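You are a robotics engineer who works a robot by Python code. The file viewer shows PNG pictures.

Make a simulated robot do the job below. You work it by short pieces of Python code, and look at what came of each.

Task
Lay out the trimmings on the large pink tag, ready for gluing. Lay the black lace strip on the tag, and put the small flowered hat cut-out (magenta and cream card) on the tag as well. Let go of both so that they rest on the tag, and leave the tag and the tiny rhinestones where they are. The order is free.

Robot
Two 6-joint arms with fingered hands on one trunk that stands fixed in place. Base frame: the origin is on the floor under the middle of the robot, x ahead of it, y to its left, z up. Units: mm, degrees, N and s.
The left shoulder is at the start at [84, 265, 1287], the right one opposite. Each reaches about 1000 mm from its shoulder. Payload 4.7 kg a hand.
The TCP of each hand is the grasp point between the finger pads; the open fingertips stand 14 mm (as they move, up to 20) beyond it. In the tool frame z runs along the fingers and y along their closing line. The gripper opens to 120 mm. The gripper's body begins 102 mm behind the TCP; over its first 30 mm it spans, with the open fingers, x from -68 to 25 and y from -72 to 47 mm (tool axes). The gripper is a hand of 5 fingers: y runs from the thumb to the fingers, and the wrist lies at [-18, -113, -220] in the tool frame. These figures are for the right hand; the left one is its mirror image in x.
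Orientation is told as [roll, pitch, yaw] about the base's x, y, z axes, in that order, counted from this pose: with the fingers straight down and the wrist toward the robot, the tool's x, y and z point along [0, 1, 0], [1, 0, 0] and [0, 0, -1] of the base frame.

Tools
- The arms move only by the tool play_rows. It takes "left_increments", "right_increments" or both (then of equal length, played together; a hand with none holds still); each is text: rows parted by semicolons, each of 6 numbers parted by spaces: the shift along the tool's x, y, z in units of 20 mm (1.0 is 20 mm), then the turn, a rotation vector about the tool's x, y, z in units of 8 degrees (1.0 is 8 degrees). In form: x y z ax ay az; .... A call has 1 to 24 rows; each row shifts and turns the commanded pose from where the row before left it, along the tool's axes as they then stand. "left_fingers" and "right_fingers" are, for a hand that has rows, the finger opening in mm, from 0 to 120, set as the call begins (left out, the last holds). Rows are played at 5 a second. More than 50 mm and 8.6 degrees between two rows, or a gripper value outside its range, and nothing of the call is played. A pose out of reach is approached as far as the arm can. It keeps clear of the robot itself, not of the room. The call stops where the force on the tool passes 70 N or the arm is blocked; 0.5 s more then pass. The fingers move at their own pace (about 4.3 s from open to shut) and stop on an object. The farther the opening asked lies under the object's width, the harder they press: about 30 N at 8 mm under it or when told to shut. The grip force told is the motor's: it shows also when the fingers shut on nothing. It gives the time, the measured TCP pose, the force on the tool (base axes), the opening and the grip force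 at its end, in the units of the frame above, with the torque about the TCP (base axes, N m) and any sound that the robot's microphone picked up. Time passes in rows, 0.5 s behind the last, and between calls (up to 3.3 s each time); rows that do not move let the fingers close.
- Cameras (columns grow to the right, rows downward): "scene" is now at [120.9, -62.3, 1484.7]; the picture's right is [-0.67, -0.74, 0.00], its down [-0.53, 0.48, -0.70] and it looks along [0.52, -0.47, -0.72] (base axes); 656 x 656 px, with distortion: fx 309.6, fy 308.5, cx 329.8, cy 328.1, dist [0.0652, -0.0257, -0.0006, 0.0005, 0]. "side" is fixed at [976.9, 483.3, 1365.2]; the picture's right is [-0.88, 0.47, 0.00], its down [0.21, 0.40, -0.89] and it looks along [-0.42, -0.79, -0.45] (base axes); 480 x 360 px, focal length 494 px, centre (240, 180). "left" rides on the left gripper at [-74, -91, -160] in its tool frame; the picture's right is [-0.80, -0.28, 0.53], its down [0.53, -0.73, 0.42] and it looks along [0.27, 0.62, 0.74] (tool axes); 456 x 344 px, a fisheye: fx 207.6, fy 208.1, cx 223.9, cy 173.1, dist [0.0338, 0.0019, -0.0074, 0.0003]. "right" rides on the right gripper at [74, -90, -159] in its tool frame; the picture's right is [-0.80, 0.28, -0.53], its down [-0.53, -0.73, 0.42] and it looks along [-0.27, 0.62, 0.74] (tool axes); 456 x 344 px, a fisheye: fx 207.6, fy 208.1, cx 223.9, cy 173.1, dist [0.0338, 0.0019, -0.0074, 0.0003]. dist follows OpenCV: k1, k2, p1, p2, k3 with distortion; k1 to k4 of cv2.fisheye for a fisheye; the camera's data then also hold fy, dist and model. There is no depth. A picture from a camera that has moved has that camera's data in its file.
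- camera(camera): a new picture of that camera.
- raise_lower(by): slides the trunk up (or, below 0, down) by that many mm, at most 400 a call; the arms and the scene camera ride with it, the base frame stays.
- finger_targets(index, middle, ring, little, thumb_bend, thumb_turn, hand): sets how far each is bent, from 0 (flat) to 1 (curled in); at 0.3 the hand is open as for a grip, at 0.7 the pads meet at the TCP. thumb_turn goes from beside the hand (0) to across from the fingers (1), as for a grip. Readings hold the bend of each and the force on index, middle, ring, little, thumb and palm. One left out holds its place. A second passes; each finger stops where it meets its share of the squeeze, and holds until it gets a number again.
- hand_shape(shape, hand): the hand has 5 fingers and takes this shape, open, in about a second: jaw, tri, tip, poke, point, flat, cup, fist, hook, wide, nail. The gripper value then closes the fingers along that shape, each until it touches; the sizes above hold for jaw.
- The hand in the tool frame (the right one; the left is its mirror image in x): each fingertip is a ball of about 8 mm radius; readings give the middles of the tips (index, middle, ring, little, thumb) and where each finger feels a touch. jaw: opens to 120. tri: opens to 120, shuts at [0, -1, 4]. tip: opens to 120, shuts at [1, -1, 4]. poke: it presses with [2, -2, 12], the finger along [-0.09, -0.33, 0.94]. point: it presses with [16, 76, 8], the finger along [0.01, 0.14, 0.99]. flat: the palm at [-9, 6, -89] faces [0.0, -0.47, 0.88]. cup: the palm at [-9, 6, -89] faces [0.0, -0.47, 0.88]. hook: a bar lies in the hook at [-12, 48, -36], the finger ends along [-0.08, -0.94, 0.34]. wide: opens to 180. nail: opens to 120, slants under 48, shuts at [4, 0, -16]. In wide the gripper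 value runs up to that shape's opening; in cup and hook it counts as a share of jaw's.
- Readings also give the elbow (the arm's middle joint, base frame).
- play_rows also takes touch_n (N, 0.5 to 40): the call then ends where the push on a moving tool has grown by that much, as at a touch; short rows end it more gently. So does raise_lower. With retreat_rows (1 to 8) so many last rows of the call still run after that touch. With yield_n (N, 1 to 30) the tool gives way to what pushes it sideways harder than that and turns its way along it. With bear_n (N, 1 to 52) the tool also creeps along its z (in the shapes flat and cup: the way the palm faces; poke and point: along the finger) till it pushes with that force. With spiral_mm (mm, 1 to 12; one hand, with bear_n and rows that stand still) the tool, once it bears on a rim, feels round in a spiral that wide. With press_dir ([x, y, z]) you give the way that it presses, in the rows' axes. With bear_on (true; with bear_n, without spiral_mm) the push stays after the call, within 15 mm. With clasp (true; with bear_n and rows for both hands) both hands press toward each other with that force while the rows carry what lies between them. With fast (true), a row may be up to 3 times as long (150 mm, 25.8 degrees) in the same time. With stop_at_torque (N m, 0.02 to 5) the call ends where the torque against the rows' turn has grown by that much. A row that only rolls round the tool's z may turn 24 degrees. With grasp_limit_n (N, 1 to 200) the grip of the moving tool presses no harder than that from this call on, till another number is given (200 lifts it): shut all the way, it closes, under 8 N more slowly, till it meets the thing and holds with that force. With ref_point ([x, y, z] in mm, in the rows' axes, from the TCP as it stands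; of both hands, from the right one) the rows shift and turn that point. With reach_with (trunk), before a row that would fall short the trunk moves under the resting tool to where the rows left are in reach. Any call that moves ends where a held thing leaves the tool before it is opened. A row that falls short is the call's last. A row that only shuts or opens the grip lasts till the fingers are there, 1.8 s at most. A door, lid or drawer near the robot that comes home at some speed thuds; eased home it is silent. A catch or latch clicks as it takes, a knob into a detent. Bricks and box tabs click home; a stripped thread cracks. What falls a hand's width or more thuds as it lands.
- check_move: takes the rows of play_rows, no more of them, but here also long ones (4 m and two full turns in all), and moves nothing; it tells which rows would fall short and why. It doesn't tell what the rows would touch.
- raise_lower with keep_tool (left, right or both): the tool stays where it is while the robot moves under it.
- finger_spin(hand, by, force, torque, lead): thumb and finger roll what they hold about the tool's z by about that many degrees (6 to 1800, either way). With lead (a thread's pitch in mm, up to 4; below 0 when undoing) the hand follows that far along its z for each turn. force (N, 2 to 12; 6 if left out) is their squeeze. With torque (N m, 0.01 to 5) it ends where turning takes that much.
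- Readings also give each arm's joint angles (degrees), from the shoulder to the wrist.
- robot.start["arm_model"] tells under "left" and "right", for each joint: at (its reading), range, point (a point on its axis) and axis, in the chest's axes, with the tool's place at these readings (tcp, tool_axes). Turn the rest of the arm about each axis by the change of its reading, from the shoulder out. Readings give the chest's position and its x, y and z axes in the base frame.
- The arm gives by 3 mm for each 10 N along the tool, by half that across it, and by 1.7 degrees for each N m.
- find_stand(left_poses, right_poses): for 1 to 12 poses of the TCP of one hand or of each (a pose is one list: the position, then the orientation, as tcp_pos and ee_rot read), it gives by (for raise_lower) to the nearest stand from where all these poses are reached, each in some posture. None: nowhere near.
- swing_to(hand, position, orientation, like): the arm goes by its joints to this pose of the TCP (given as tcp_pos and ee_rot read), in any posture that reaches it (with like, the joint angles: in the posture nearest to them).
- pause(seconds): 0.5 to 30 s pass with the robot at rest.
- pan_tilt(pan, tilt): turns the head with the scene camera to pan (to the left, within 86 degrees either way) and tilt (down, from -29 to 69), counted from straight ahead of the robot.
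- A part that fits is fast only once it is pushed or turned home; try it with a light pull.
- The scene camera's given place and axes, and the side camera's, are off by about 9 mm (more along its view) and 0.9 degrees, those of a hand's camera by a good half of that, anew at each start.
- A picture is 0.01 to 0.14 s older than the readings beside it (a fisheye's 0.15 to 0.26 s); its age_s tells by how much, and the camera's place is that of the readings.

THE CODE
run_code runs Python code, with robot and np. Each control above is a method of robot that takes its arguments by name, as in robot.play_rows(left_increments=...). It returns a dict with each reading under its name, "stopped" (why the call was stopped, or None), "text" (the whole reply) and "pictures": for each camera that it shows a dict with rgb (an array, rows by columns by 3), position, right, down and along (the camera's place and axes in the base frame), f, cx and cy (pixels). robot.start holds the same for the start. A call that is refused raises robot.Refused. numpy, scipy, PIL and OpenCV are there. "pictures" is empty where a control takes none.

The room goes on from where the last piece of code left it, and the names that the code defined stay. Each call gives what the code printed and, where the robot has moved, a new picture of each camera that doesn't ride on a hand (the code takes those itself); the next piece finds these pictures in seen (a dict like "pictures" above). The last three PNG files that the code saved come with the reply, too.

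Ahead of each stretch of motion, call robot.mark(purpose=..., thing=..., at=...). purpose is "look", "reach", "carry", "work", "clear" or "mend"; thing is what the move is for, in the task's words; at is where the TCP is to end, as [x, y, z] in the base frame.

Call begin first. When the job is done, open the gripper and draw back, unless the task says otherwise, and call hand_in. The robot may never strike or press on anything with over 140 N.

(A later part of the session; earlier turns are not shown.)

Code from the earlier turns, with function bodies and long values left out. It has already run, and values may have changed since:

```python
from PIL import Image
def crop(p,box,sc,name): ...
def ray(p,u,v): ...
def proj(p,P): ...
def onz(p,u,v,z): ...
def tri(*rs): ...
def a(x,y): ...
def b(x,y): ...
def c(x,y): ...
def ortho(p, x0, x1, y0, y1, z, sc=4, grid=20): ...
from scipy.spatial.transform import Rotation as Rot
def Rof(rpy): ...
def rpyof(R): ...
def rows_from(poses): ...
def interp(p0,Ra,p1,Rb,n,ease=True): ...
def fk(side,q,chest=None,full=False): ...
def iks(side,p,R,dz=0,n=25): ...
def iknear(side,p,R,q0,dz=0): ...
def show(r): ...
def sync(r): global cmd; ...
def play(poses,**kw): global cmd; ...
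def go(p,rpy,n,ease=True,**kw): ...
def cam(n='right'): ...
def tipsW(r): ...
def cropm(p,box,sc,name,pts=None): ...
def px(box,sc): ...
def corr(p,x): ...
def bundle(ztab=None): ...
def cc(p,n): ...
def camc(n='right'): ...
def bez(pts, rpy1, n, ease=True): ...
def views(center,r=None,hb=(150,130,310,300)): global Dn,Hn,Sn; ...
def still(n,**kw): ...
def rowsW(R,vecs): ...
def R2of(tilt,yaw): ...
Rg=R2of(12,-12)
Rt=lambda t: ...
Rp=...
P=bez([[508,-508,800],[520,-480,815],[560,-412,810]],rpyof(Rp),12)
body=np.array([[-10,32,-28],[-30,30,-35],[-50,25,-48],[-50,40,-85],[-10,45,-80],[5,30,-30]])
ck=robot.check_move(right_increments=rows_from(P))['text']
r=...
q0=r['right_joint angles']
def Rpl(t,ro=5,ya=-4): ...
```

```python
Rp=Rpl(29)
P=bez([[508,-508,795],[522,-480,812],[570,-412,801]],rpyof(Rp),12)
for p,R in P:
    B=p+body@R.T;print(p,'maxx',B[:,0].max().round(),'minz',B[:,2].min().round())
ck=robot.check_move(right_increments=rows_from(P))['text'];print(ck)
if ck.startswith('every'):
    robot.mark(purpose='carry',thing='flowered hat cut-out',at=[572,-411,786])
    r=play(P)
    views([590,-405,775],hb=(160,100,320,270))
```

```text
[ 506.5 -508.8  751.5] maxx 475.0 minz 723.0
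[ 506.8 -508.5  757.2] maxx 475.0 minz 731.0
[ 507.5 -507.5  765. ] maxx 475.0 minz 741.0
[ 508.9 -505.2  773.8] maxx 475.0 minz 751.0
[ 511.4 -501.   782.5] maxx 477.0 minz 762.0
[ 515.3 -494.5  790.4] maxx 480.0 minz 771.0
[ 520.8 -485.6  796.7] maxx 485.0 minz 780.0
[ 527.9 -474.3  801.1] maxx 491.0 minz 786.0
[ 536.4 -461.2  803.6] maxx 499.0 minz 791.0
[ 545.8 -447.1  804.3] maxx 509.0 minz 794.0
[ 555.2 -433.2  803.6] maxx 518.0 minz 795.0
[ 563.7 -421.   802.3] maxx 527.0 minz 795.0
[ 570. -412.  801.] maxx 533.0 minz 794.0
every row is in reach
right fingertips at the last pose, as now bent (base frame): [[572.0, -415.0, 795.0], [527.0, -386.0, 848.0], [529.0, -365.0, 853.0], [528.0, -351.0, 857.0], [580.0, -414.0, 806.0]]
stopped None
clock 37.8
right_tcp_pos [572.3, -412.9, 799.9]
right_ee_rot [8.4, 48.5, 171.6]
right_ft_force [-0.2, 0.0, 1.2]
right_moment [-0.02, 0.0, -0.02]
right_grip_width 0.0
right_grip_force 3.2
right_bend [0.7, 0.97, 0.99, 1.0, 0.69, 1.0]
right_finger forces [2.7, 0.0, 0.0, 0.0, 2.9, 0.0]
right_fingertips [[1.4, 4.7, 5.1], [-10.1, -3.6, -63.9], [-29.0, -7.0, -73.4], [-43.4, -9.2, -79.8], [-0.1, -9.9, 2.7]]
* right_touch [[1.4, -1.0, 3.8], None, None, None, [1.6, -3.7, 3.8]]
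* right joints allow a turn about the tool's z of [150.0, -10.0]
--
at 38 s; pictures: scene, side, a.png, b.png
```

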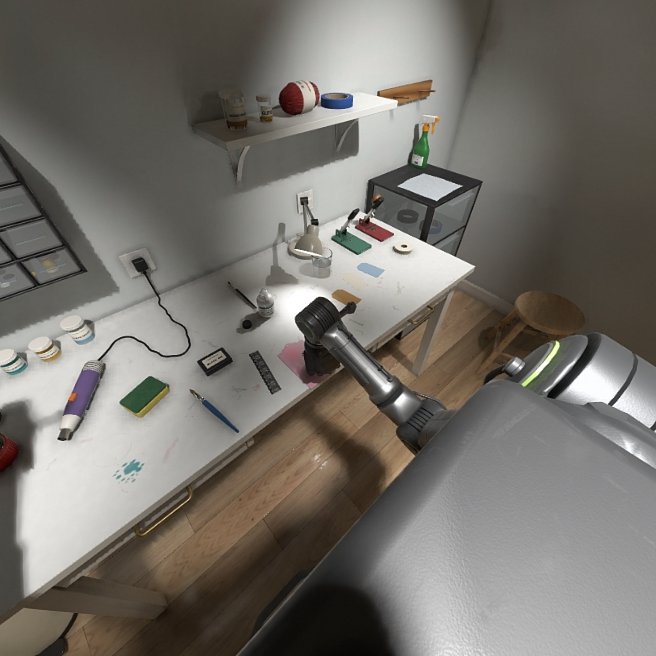

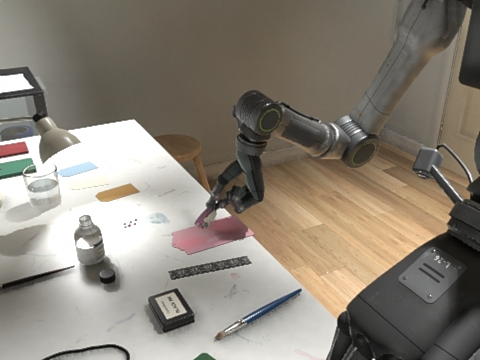

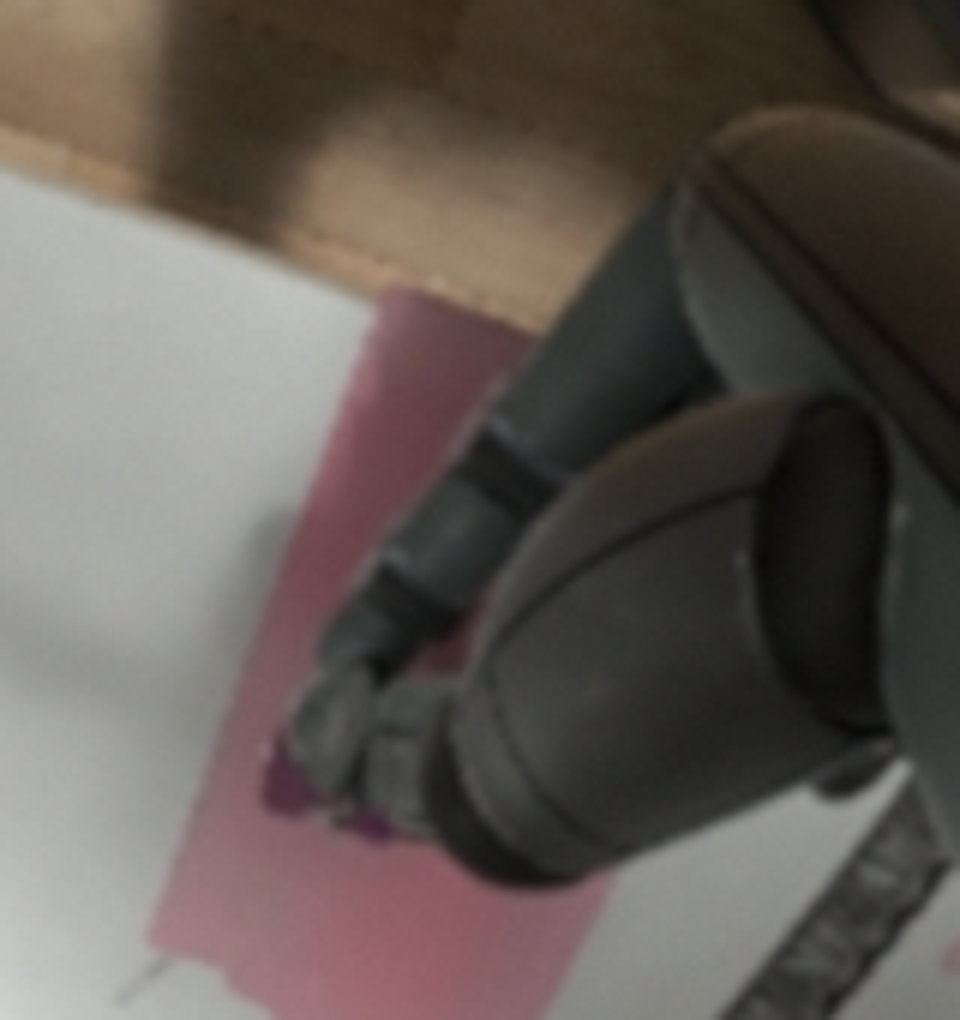

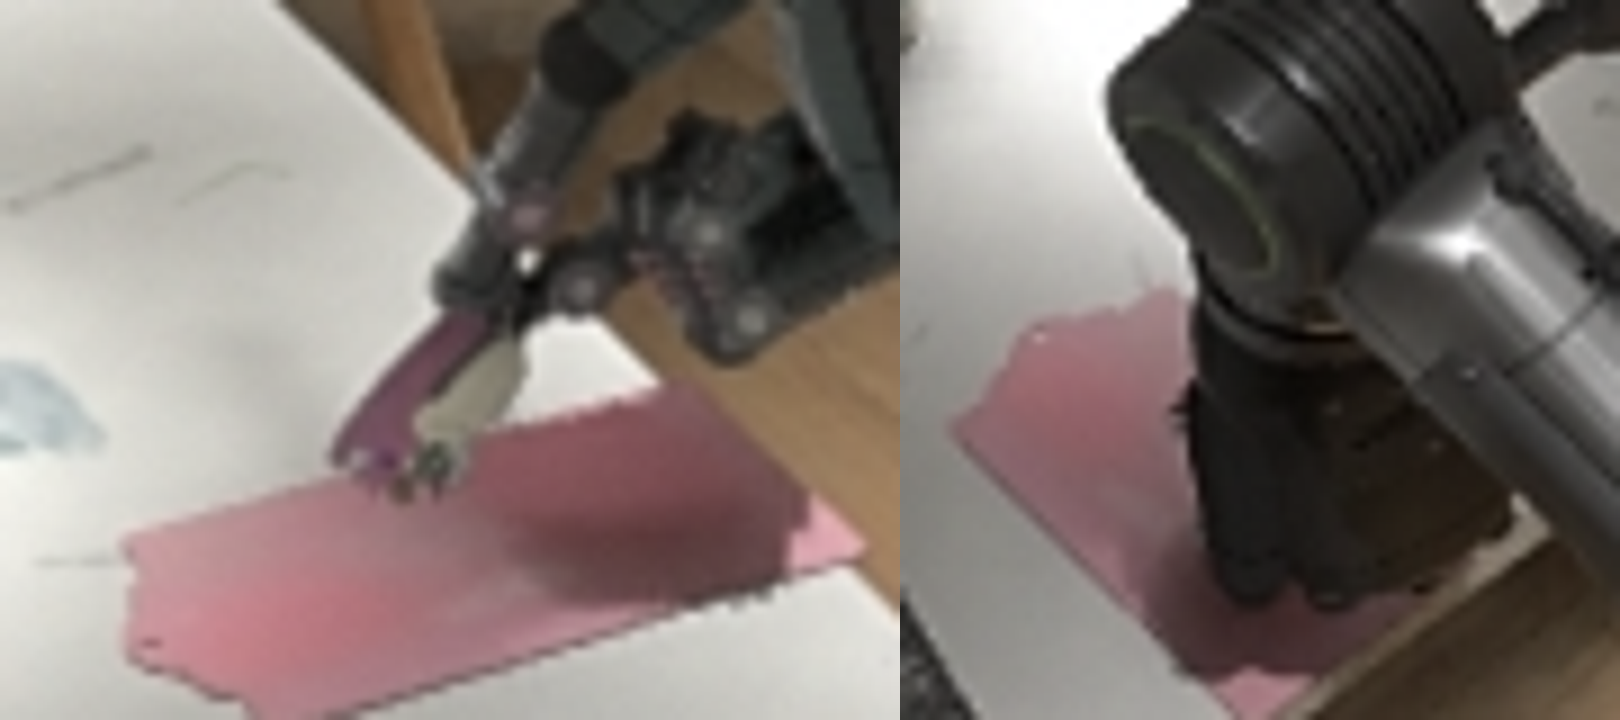

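```python
u,v=proj(Dn,[590,-405,775])[0].astype(int);dd=px((u-50,v-45),9);hh=px((160,100),6)
print(tri(ray(Dn,*dd(337,467)),ray(Hn,*hh(282,812))))
print(tri(ray(Dn,*dd(383,458)),ray(Hn,*hh(370,825))))
T=tipsW(r);print(T[[0,4]],T[[0,4]].mean(0))
print(onz(Hn,*hh(387,283),750.5),onz(Hn,*hh(147,945),750.5))
```

```text
(array([ 621.8, -413.2,  764.4]), [np.float64(1.4923916085775784), np.float64(1.4923916085776945)])
(array([ 614.8, -397.6,  773.1]), [np.float64(0.565961396273184), np.float64(0.5659613962733839)])
[[ 572.5 -415.1  793.2]
 [ 580.7 -414.4  805.5]] [ 576.6 -414.8  799.4]
[ 515.9 -430.6  750.5] [ 676.2 -429.6  750.5]
at 38 s; pictures: none, as the robot has not moved
```

```python
cmd=(np.array(r['right_tcp_pos'],float),Rp)
r=go(cmd[0]+[-1,2,-15],rpyof(Rp),4)
robot.mark(purpose='clear',thing='flowered hat cut-out',at=[float(v) for v in cmd[0]+[-24,0,-4]])
P=[cmd]+[(cmd[0]+np.array(v),Rp) for v in ([0,0,0],[0,0,0],[0,0,0],[0,0,0],[-3,0,-1],[-8,0,-2],[-14,0,-3],[-20,0,-4],[-24,0,-4])]
r=play(P,right_fingers=16)
views([590,-405,765],hb=(160,100,320,270))
```

```text
stopped None
clock 38.9
right_tcp_pos [569.4, -410.8, 784.4]
right_ee_rot [8.4, 48.5, 171.6]
right_ft_force [0.4, 1.2, -0.5]
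right_moment [0.0, -0.04, -0.02]
right_grip_width 0.0
right_grip_force 3.5
right_bend [0.7, 0.97, 0.99, 1.0, 0.69, 1.0]
right_finger forces [2.7, 0.1, 0.1, 0.0, 2.8, 0.0]
right_fingertips [[1.4, 4.7, 5.1], [-10.1, -3.6, -63.9], [-29.0, -7.0, -73.4], [-43.4, -9.2, -79.8], [0.9, -10.5, 2.5]]
* right_touch [[0.8, -1.0, 4.5], None, None, None, [0.7, -3.1, 3.9]]
* right joints allow a turn about the tool's z of [150.0, -10.0]
--
stopped None
clock 41.9
right_tcp_pos [545.9, -411.3, 781.7]
right_ee_rot [8.4, 48.5, 171.6]
right_ft_force [0.0, -0.1, 0.3]
right_moment [0.0, -0.02, 0.01]
right_grip_width 15.3
right_grip_force 0.1
right_bend [0.63, 0.93, 0.95, 0.96, 0.65, 1.0]
right_finger forces [0.1, 0.1, 0.0, 0.1, 0.0, 0.1]
right_fingertips [[0.1, 16.9, 4.6], [-9.6, -5.0, -56.3], [-29.5, -8.7, -67.4], [-43.5, -10.1, -74.4], [0.6, -18.0, 3.9]]
* right joints allow a turn about the tool's z of [150.0, -10.0]
--
at 42 s; pictures: scene, side, a.png, b.png
```

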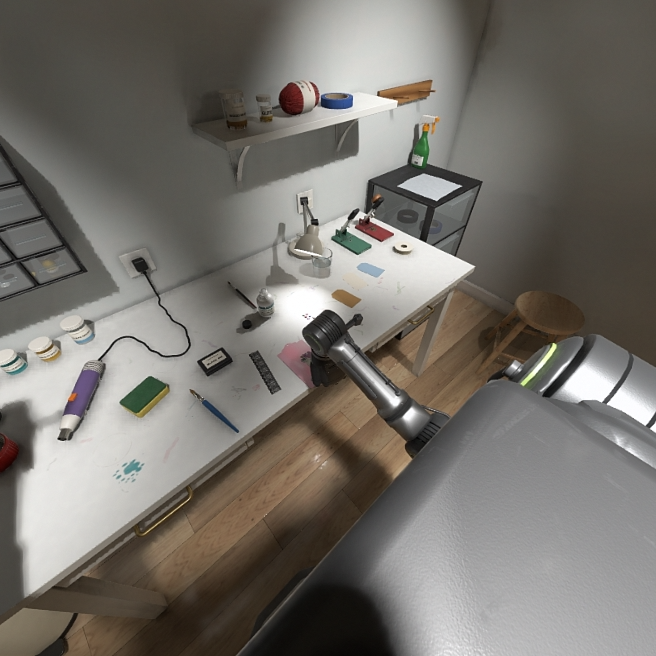

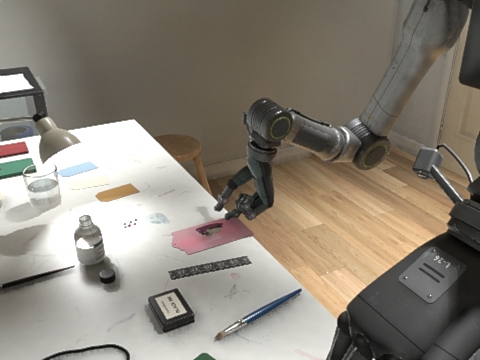

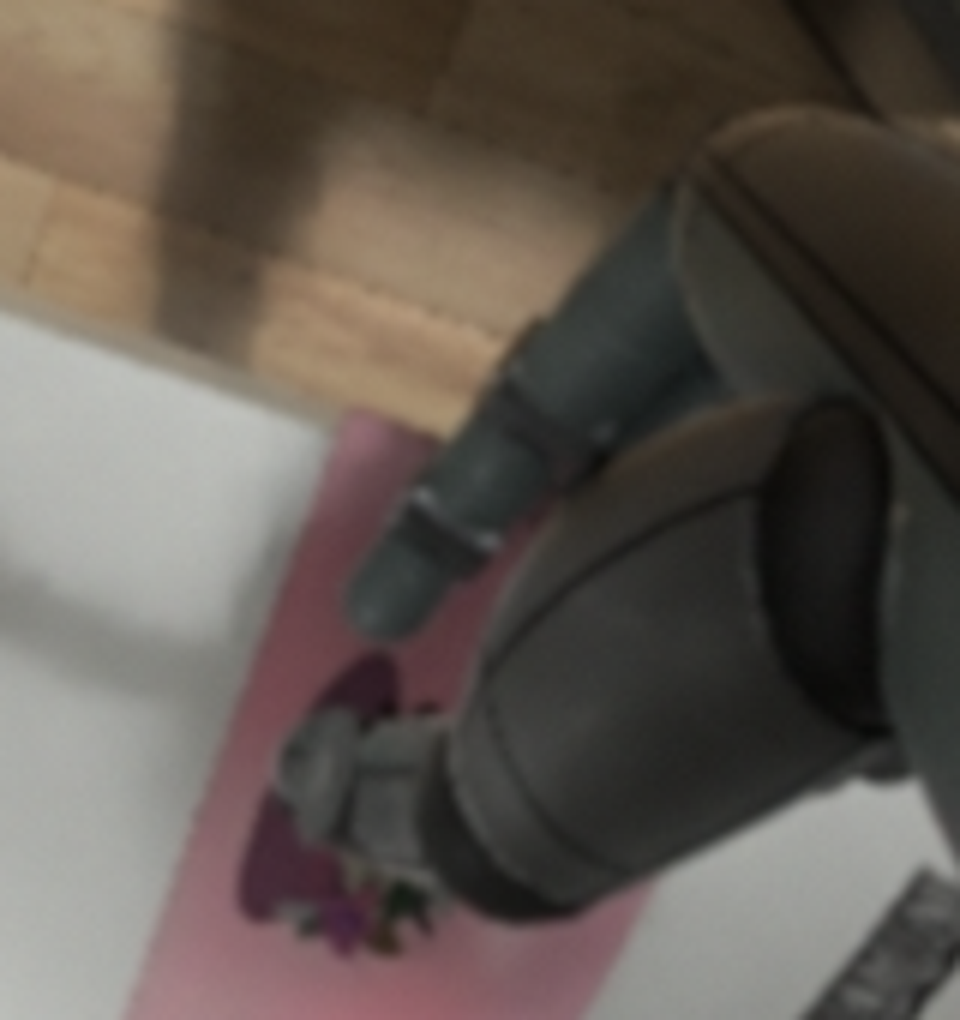

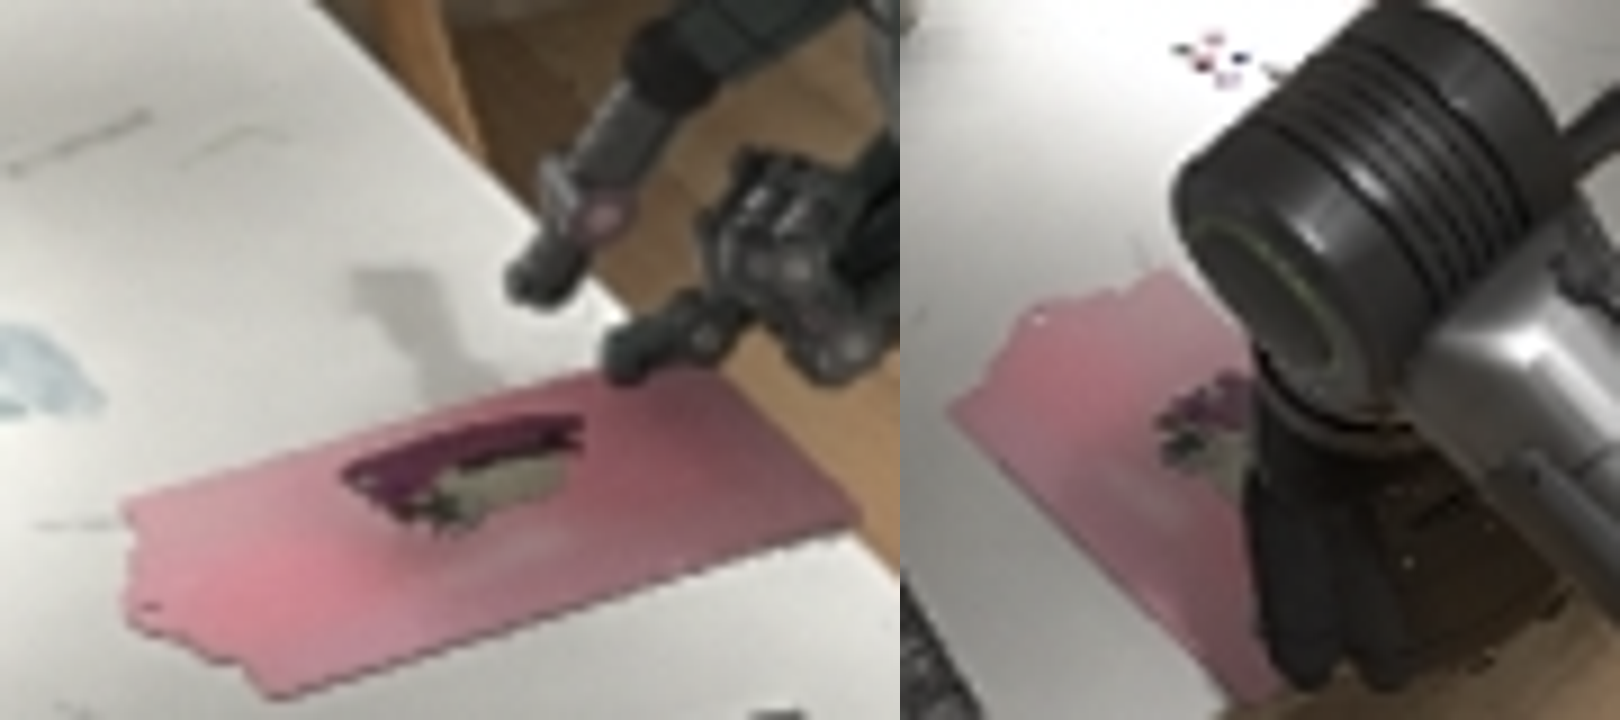

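```python
Image.fromarray(np.hstack([ortho(p,500,750,-440,-230,750.5,3,20) for p in (Sn,Dn,Hn)])).save('a.png')
Image.fromarray(Hn['rgb']).resize((1368,1032),Image.BICUBIC).save('b.png')
q0=r['right_joint angles'];print(q0)
for yaw in (170,125,80,35,-10):
    q=q0
    for p,R in interp(cmd[0],cmd[1],[650,-271,762],Rof([0,0,yaw]),10):
        q,cst,el=iknear('right',p,R,q)
    print(yaw,q,round(cst,1),[ (iknear('right',np.array(p),Rof([0,0,yaw+dy]),q)[:2]) for p,dy in (([650,-271,850],0),([597,-355,850],10),([597,-355,765],10))])
```

```text
[8.3, 16.9, 0.0, 111.6, 8.8, -109.6, -160.5]
170 [  56.2   10.7    0.    23.    22.2 -115.  -166.2] 10.0 [(array([  70.8,   12.5,    0. ,    2. ,   22.7, -114.7, -169.8]), np.float64(369.53599898415723)), (array([  67.3,   15.7,    0. ,    2. ,   15.4, -115. , -172. ]), np.float64(2792.882706812518)), (array([  56.3,   14.3,    0. ,   15.6,   15.8, -115. , -172. ]), np.float64(1317.0910613143506))]
125 [  43.8   16.7    0.    46.3   48.6 -110.  -118.9] 0.0 [(array([  42.6,   20. ,    0. ,   61.2,   58. , -115. , -106.7]), np.float64(249.5232076510506)), (array([  30.9,   29.9,    0. ,   76.9,   68.3, -115. , -112.6]), np.float64(1392.1365877328085)), (array([  35.8,   23.5,    0. ,   56.2,   52.2, -115. , -128. ]), np.float64(243.7117759401503))]
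80 [ 30.   19.7   0.   70.8  55.7 -91.1 -73.8] 0.0 [(array([ 32.4,  22.9,   0. ,  81.2,  59.7, -98.8, -63.5]), np.float64(2.0053558902704005e-26)), (array([  27.6,   32.2,    0. ,   83. ,   70.7, -103.5,  -73.9]), np.float64(5.965746827874057e-26)), (array([ 25.5,  28.1,   0. ,  73.3,  64.8, -97.9, -84.4]), np.float64(3.2433659078043867e-24))]
35 [ 19.5  16.1   0.   90.3  34.5 -76.1 -28.1] 0.0 [(array([ 23.3,  19.6,   0. ,  99.8,  36.9, -86.8, -20.1]), np.float64(1.2428002403798642e-25)), (array([ 17.1,  33.4,   0. , 101.5,  55.8, -83.7, -29.3]), np.float64(1.8087909627620968e-25)), (array([ 14. ,  28.2,   0. ,  92.5,  52.2, -76.5, -39.1]), np.float64(6.850216420831121e-26))]
-10 [ 16.4   5.1   0.   97.9  -3.6 -77.7  14.8] 0.0 [(array([ 21.2,   7.4,   0. , 107.4,  -1.6, -91.9,  15.6]), np.float64(1.9016893522814403e-24)), (array([ 13.4,  24. ,   0. , 113.9,  19.8, -88.3,  12.9]), np.float64(1.333795452784564e-25)), (array([  9.1,  19.2,   0. , 104.7,  15.9, -75.8,   7.5]), np.float64(5.961938414685858e-24))]
at 42 s; pictures: a.png, b.png
```

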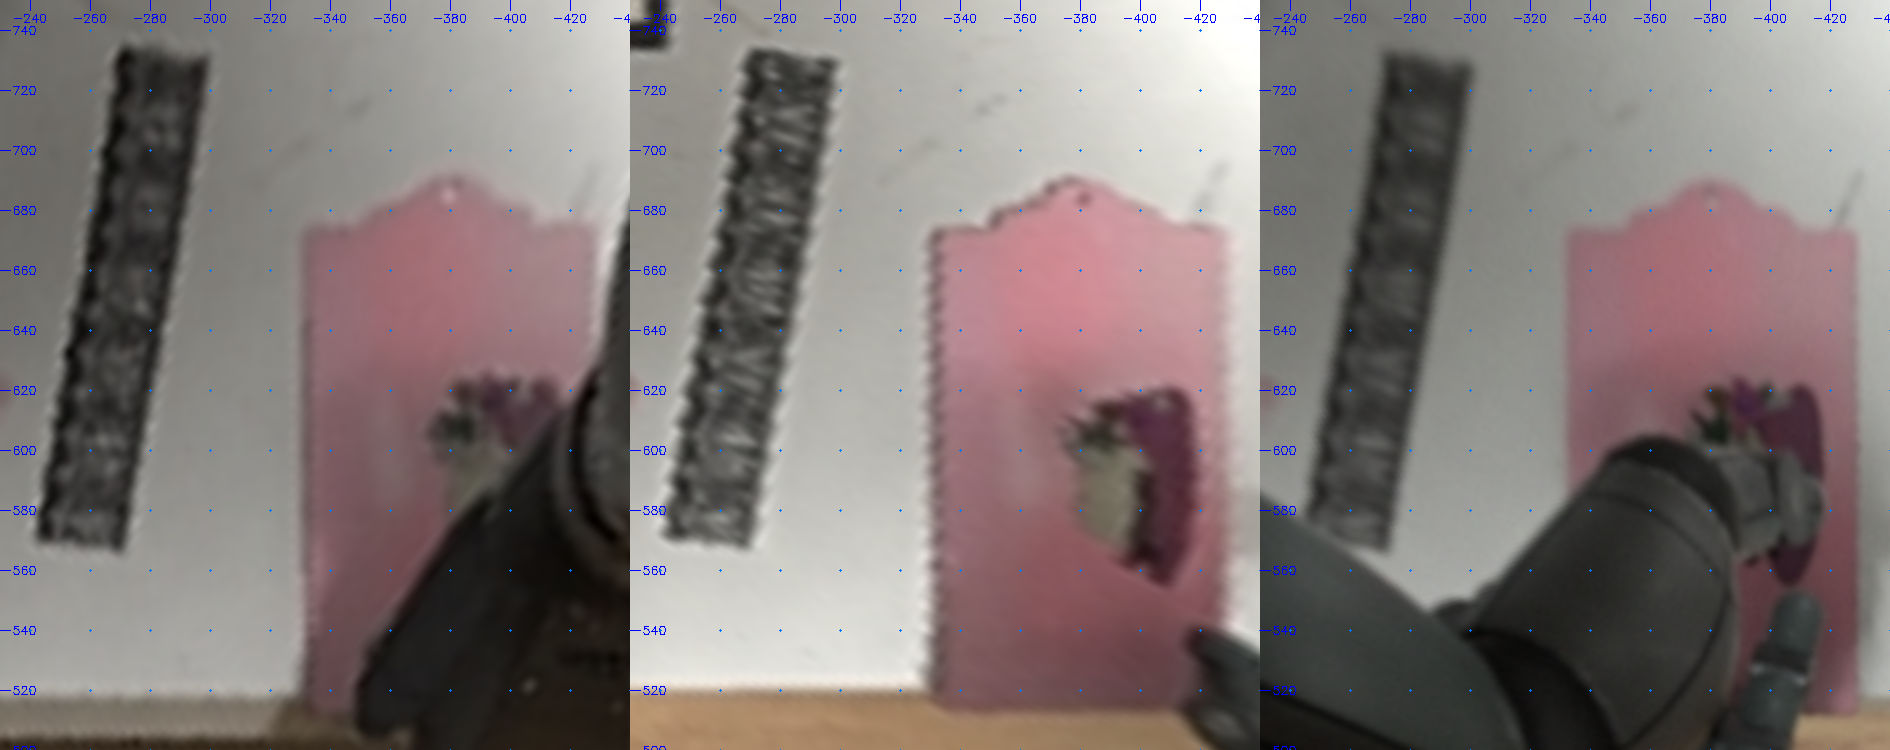

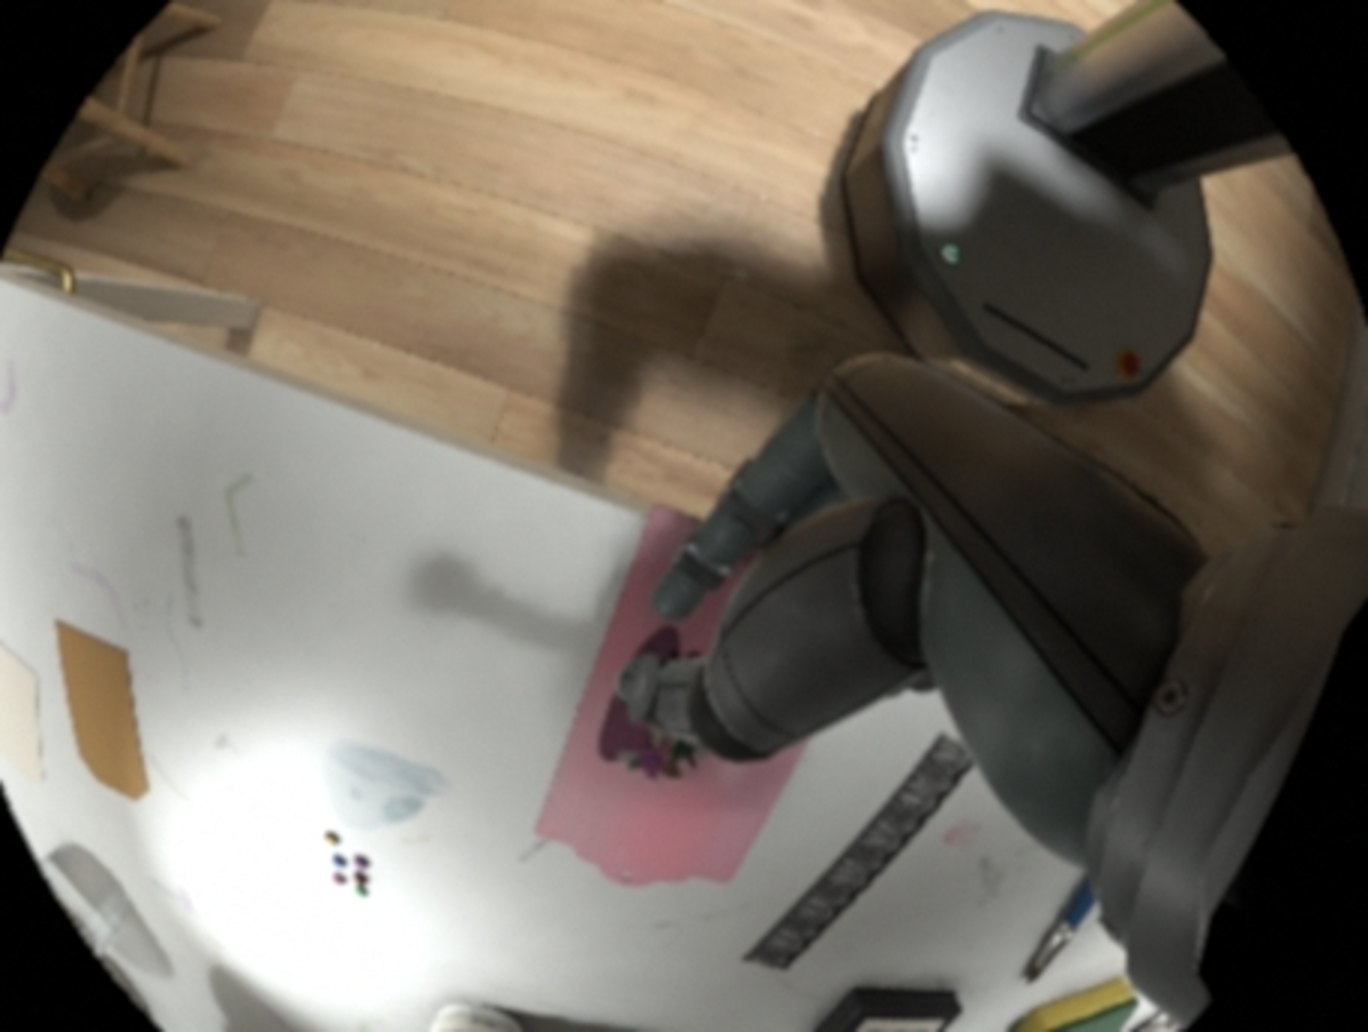

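```python
cmd=(np.array(r['right_tcp_pos'],float),Rp)
Rl=Rof([0,0,-9.5]);w=Rot.from_matrix(Rp.T@Rl).as_rotvec();print(np.degrees(np.linalg.norm(w)))
B=bez([[540,-400,840],[602.3,-262.9,835],[602.3,-262.9,770]],[0,0,-9.5],24)
st=np.array([.4,.75]+[1]*20+[.75,.4]);tt=np.r_[0,np.cumsum(st)/st.sum()]
P=[(b_[0],Rp@Rot.from_rotvec(w*t).as_matrix()) for b_,t in zip(B,tt)]
q=q0
for p,R in P[::3]:
    q,cst,el=iknear('right',p,R,q);print(p,rpyof(R),q,round(cst,1),(p+np.vstack([body,[[0,27,4],[0,-27,4]]])@R.T)[:,2].min().round())
ck=robot.check_move(right_increments=rows_from(P))['text'];print(ck)
if ck.startswith('every'):
    robot.mark(purpose='reach',thing='black lace strip',at=[602,-263,763])
    r=play(P,right_fingers=38)
    print(tipsW(r)[[0,4]])
    views([620,-265,755],hb=(150,110,310,280))
    Image.fromarray(np.hstack([ortho(p,540,750,-320,-220,750.5,4,10) for p in (Sn,Dn,Hn)])).save('c.png')
```

```text
177.31649888855776
[ 545.9 -411.3  781.7] [  8.3  48.6 171.3] [   8.6   16.8    0.   111.     8.7 -109.2 -160.5] 0.0 759.0
[ 545.7 -406.7  793.9] [ -2.4  48.4 147.7] [  10.2   17.9    0.   111.7   14.1 -110.5 -141.5] 0.0 771.0
[ 549.2 -392.5  808.5] [-14.7  43.5 117.1] [  12.4   18.7    0.   112.2   19.9 -109.9 -115.6] 0.0 787.0
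[ 558.4 -366.5  819.3] [-21.6  35.1  91. ] [  14.5   17.5    0.   112.3   21.7 -107.4  -91.1] 0.0 801.0
[ 571.9 -332.9  822.1] [-23.1  25.4  68.4] [  16.    14.4    0.   111.7   19.2 -103.2  -68.5] 0.0 807.0
[ 585.8 -300.1  815.4] [-20.6  15.8  47.6] [ 16.2  10.5   0.  110.4  13.8 -97.5 -47.2] 0.0 804.0
[ 596.2 -276.4  801. ] [-14.9   7.6  27. ] [ 15.    6.9   0.  109.    7.  -90.9 -26. ] 0.0 794.0
[ 601.3 -265.1  783.7] [-6.8  2.   5.9] [ 12.8   4.2   0.  107.9   0.  -84.9  -4. ] 0.0 779.0
[ 602.3 -262.9  770. ] [-0.   0.  -9.5] [ 11.    2.6   0.  107.   -5.1 -81.4  12.3] 0.0 766.0
every row is in reach
right fingertips at the last pose, as now bent (base frame): [[619.0, -265.0, 764.0], [596.0, -271.0, 826.0], [589.0, -289.0, 837.0], [586.0, -303.0, 844.0], [585.0, -259.0, 766.0]]
stopped None
clock 47.2
right_tcp_pos [603.5, -262.4, 769.2]
right_ee_rot [0.0, 0.2, -9.4]
right_ft_force [0.4, -0.3, -0.5]
right_moment [0.02, 0.02, 0.0]
right_grip_width 34.7
right_grip_force 0.0
right_bend [0.56, 0.93, 0.95, 0.96, 0.58, 1.0]
right_finger forces [0.1, 0.0, 0.1, 0.1, 0.0, 0.1]
right_fingertips [[-0.1, 26.9, 5.2], [-10.4, -4.5, -55.8], [-29.4, -9.1, -66.3], [-43.5, -10.1, -74.4], [0.0, -27.5, 3.1]]
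* right joints allow a turn about the tool's z of [40.0, -130.0]
--
[[ 630.  -266.9  763.9]
 [ 576.4 -257.9  766.2]]
at 47 s; pictures: scene, side, a.png, b.png, c.png
```

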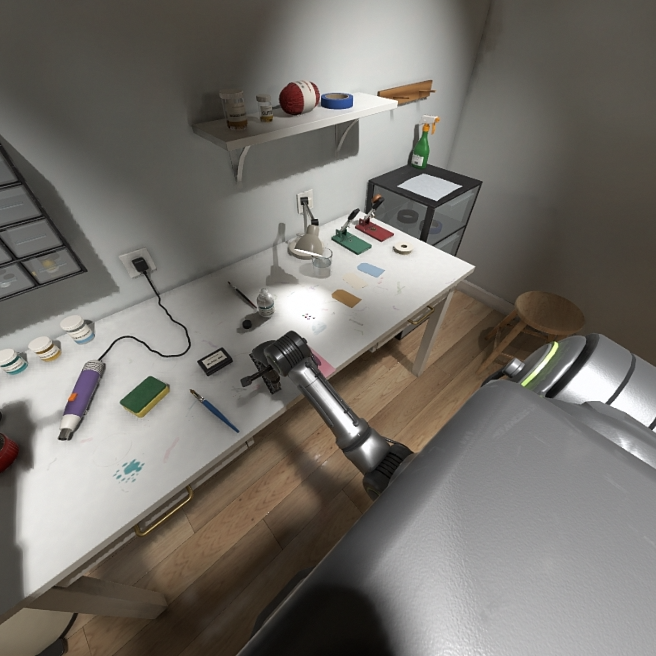

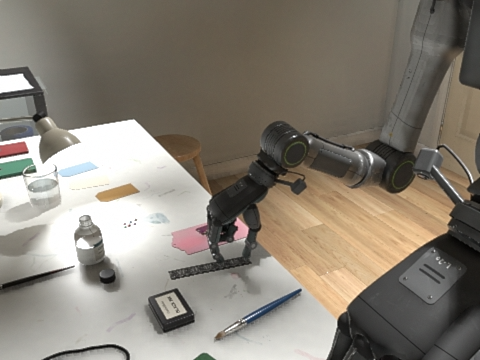

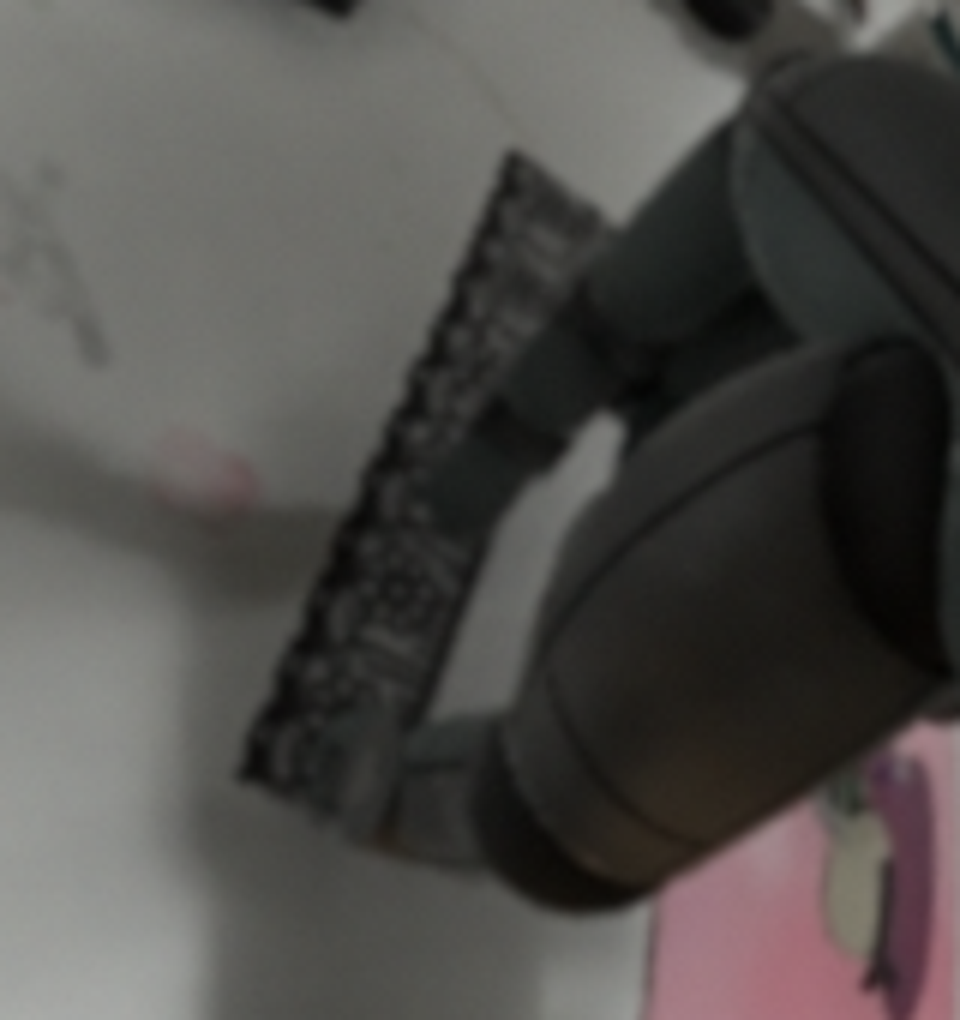

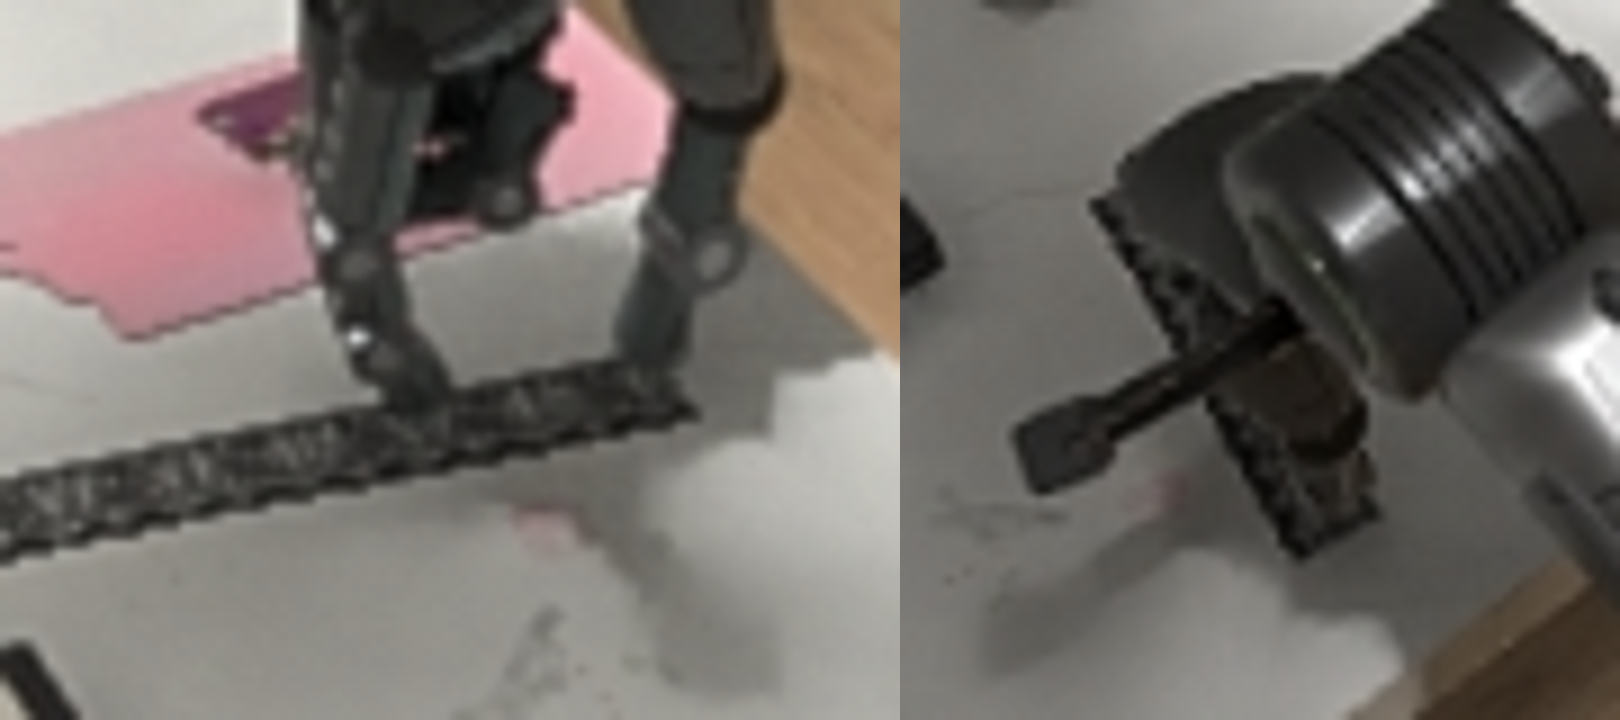

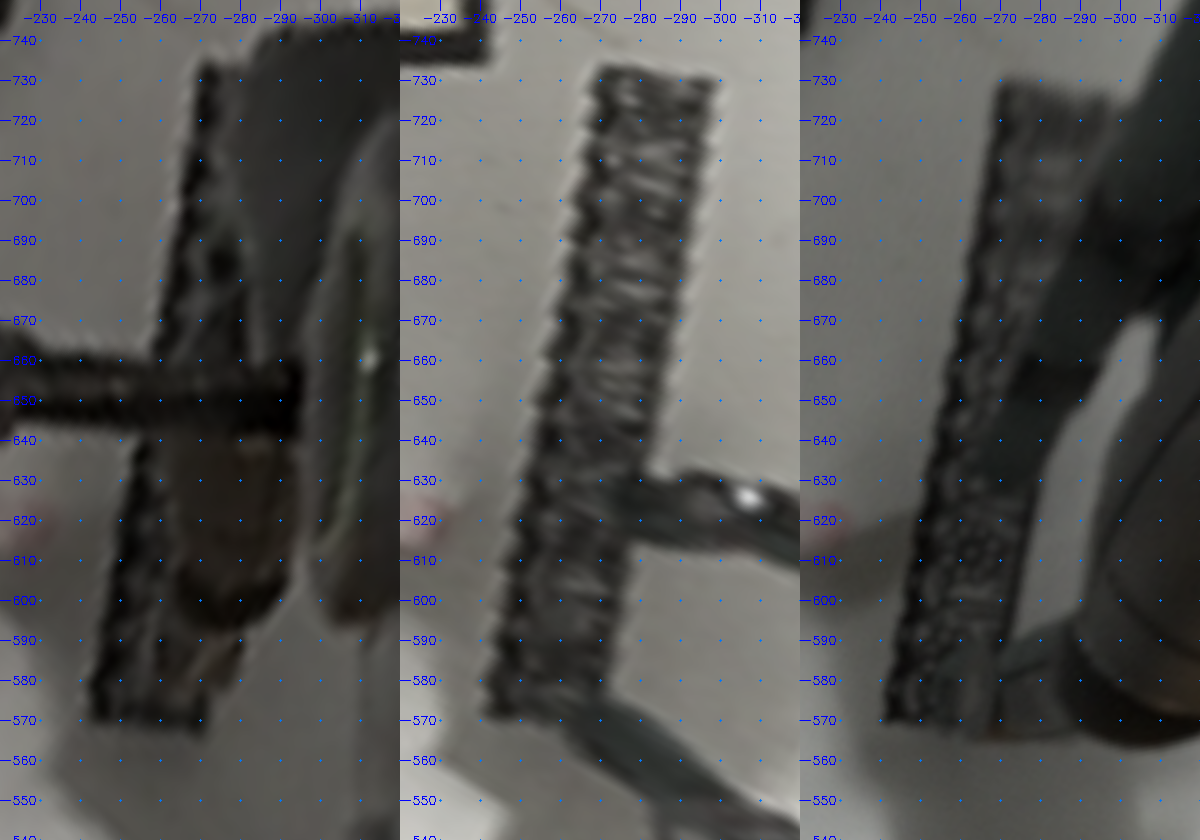

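```python
r=robot.play_rows(right_increments='0.02 0 0.1 -0.1 0 0; 0.02 0 0.1 -0.1 0 0; 0 0 0 0 0 0; 0 0 0 0 0 0; 0 0 0 0 0 0; 0 0 0 0 0 0',bear_n=3);show(r)
print(tipsW(r)[[0,4]])
```

```text
stopped None
clock 48.7
right_tcp_pos [603.7, -260.2, 765.9]
right_ee_rot [-0.4, -1.3, -9.5]
right_ft_force [-1.3, -0.4, 1.8]
right_moment [0.04, 0.05, 0.03]
right_grip_width 35.1
right_grip_force 0.1
right_bend [0.56, 0.93, 0.95, 0.96, 0.58, 1.0]
right_finger forces [0.0, 0.0, 0.1, 0.0, 2.0, 0.1]
right_fingertips [[-0.1, 26.9, 5.2], [-10.4, -4.5, -55.8], [-29.4, -9.1, -66.3], [-43.5, -10.1, -74.4], [0.0, -27.5, 3.1]]
* left_mean force [-0.15, -0.09, -0.09]
* right_mean force [-0.44, -0.33, 4.63]
* right_touch [None, None, None, None, [4.3, -32.0, 14.1]]
* right joints allow a turn about the tool's z of [40.0, -130.0]
--
[[ 630.3 -264.8  761.3]
 [ 576.6 -255.7  762.2]]
at 49 s; pictures: scene, side
```

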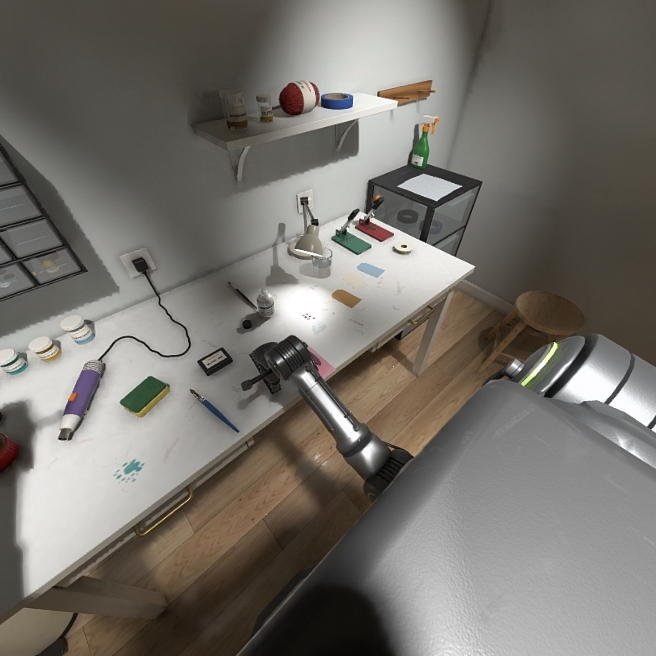

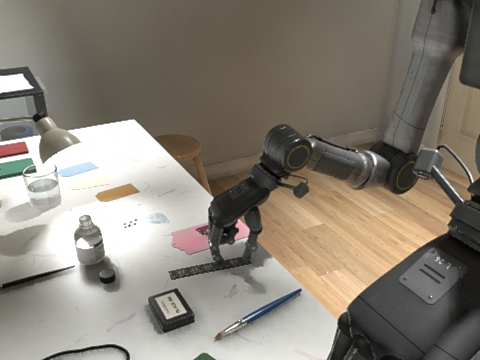

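```python
r=robot.play_rows(right_increments='0 0 0 0.13 0 0; 0 0 0 0.13 0 0; 0 0 0 0 0 0',bear_n=4,ref_point=[2,-32,14]);show(r)
print(tipsW(r)[[0,4]])
```

```text
stopped None
clock 49.7
right_tcp_pos [603.4, -262.0, 766.3]
right_ee_rot [-0.1, 0.2, -9.5]
right_ft_force [-0.1, -0.2, 4.1]
right_moment [-0.03, -0.12, -0.02]
right_grip_width 38.3
right_grip_force 0.1
right_bend [0.57, 0.93, 0.95, 0.96, 0.57, 1.0]
right_finger forces [3.4, 0.0, 0.1, 0.0, 0.0, 0.0]
right_fingertips [[-0.1, 26.9, 5.2], [-10.4, -4.5, -55.8], [-29.4, -9.1, -66.3], [-43.5, -10.1, -74.4], [0.2, -29.0, 3.5]]
* right_touch [[3.3, 28.6, 15.0], None, None, None, None]
* right joints allow a turn about the tool's z of [40.0, -130.0]
--
[[ 629.9 -266.5  761. ]
 [ 574.8 -257.   762.9]]
at 50 s; pictures: scene, side
```

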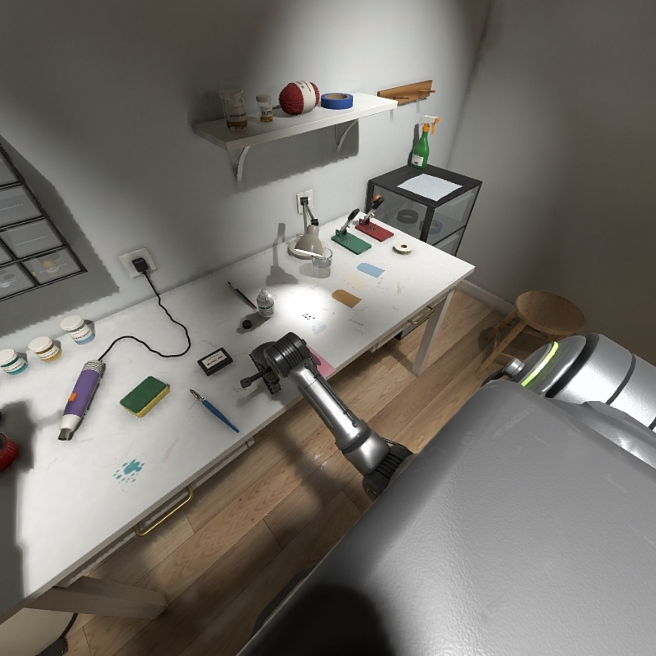

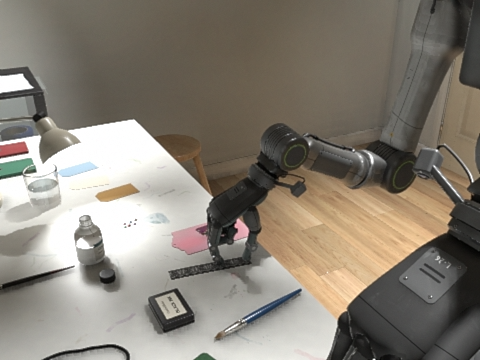

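```python
r=robot.play_rows(right_increments='0 0 0 -0.09 0 0; 0 0 0 0 0 0',bear_n=6,ref_point=[2,0,14]);show(r)
ff=r['right_finger forces']
if min(ff[0],ff[4])>0.6:
    r=still(6,right_fingers=0,bear_n=6,grasp_limit_n=12)
print(tipsW(r)[[0,4]])
views([620,-265,755],hb=(150,110,310,280))
```

```text
stopped None
clock 50.7
right_tcp_pos [603.2, -261.7, 765.9]
right_ee_rot [-0.4, -0.2, -9.5]
right_ft_force [-1.1, -0.4, 6.1]
right_moment [0.06, 0.02, 0.02]
right_grip_width 40.0
right_grip_force 0.1
right_bend [0.57, 0.93, 0.95, 0.96, 0.57, 1.0]
right_finger forces [1.5, 0.0, 0.0, 0.0, 2.8, 0.0]
right_fingertips [[0.0, 28.1, 3.5], [-10.4, -4.5, -55.8], [-29.4, -9.1, -66.3], [-43.5, -10.1, -74.4], [-0.3, -28.5, 2.8]]
* right_touch [[4.3, 29.5, 15.5], None, None, None, [4.5, -32.4, 13.9]]
* right joints allow a turn about the tool's z of [40.0, -130.0]
--
stopped None
clock 54.5
right_tcp_pos [603.0, -261.8, 762.6]
right_ee_rot [-0.4, -0.2, -9.5]
right_ft_force [-0.1, 0.3, 5.1]
right_moment [0.01, 0.01, 0.01]
right_grip_width 0.3
right_grip_force 11.8
right_bend [0.72, 1.0, 1.0, 1.0, 0.7, 1.0]
right_finger forces [0.9, 0.1, 0.0, 0.0, 2.2, 0.1]
right_fingertips [[10.0, -4.4, 1.3], [-10.6, -2.4, -70.3], [-30.1, -5.6, -78.2], [-43.8, -6.4, -83.6], [-7.3, 1.3, 0.3]]
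* left_mean force [-0.2, 0.13, -0.12]
* right_mean force [-0.15, 0.37, 4.05]
* right_touch [[8.3, -0.3, 11.3], None, None, None, [-3.7, -2.8, 7.9]]
* right joints allow a turn about the tool's z of [40.0, -130.0]
--
[[ 600.3 -251.2  761.2]
 [ 603.1 -269.2  762.4]]
at 55 s; pictures: scene, side, a.png, b.png
```

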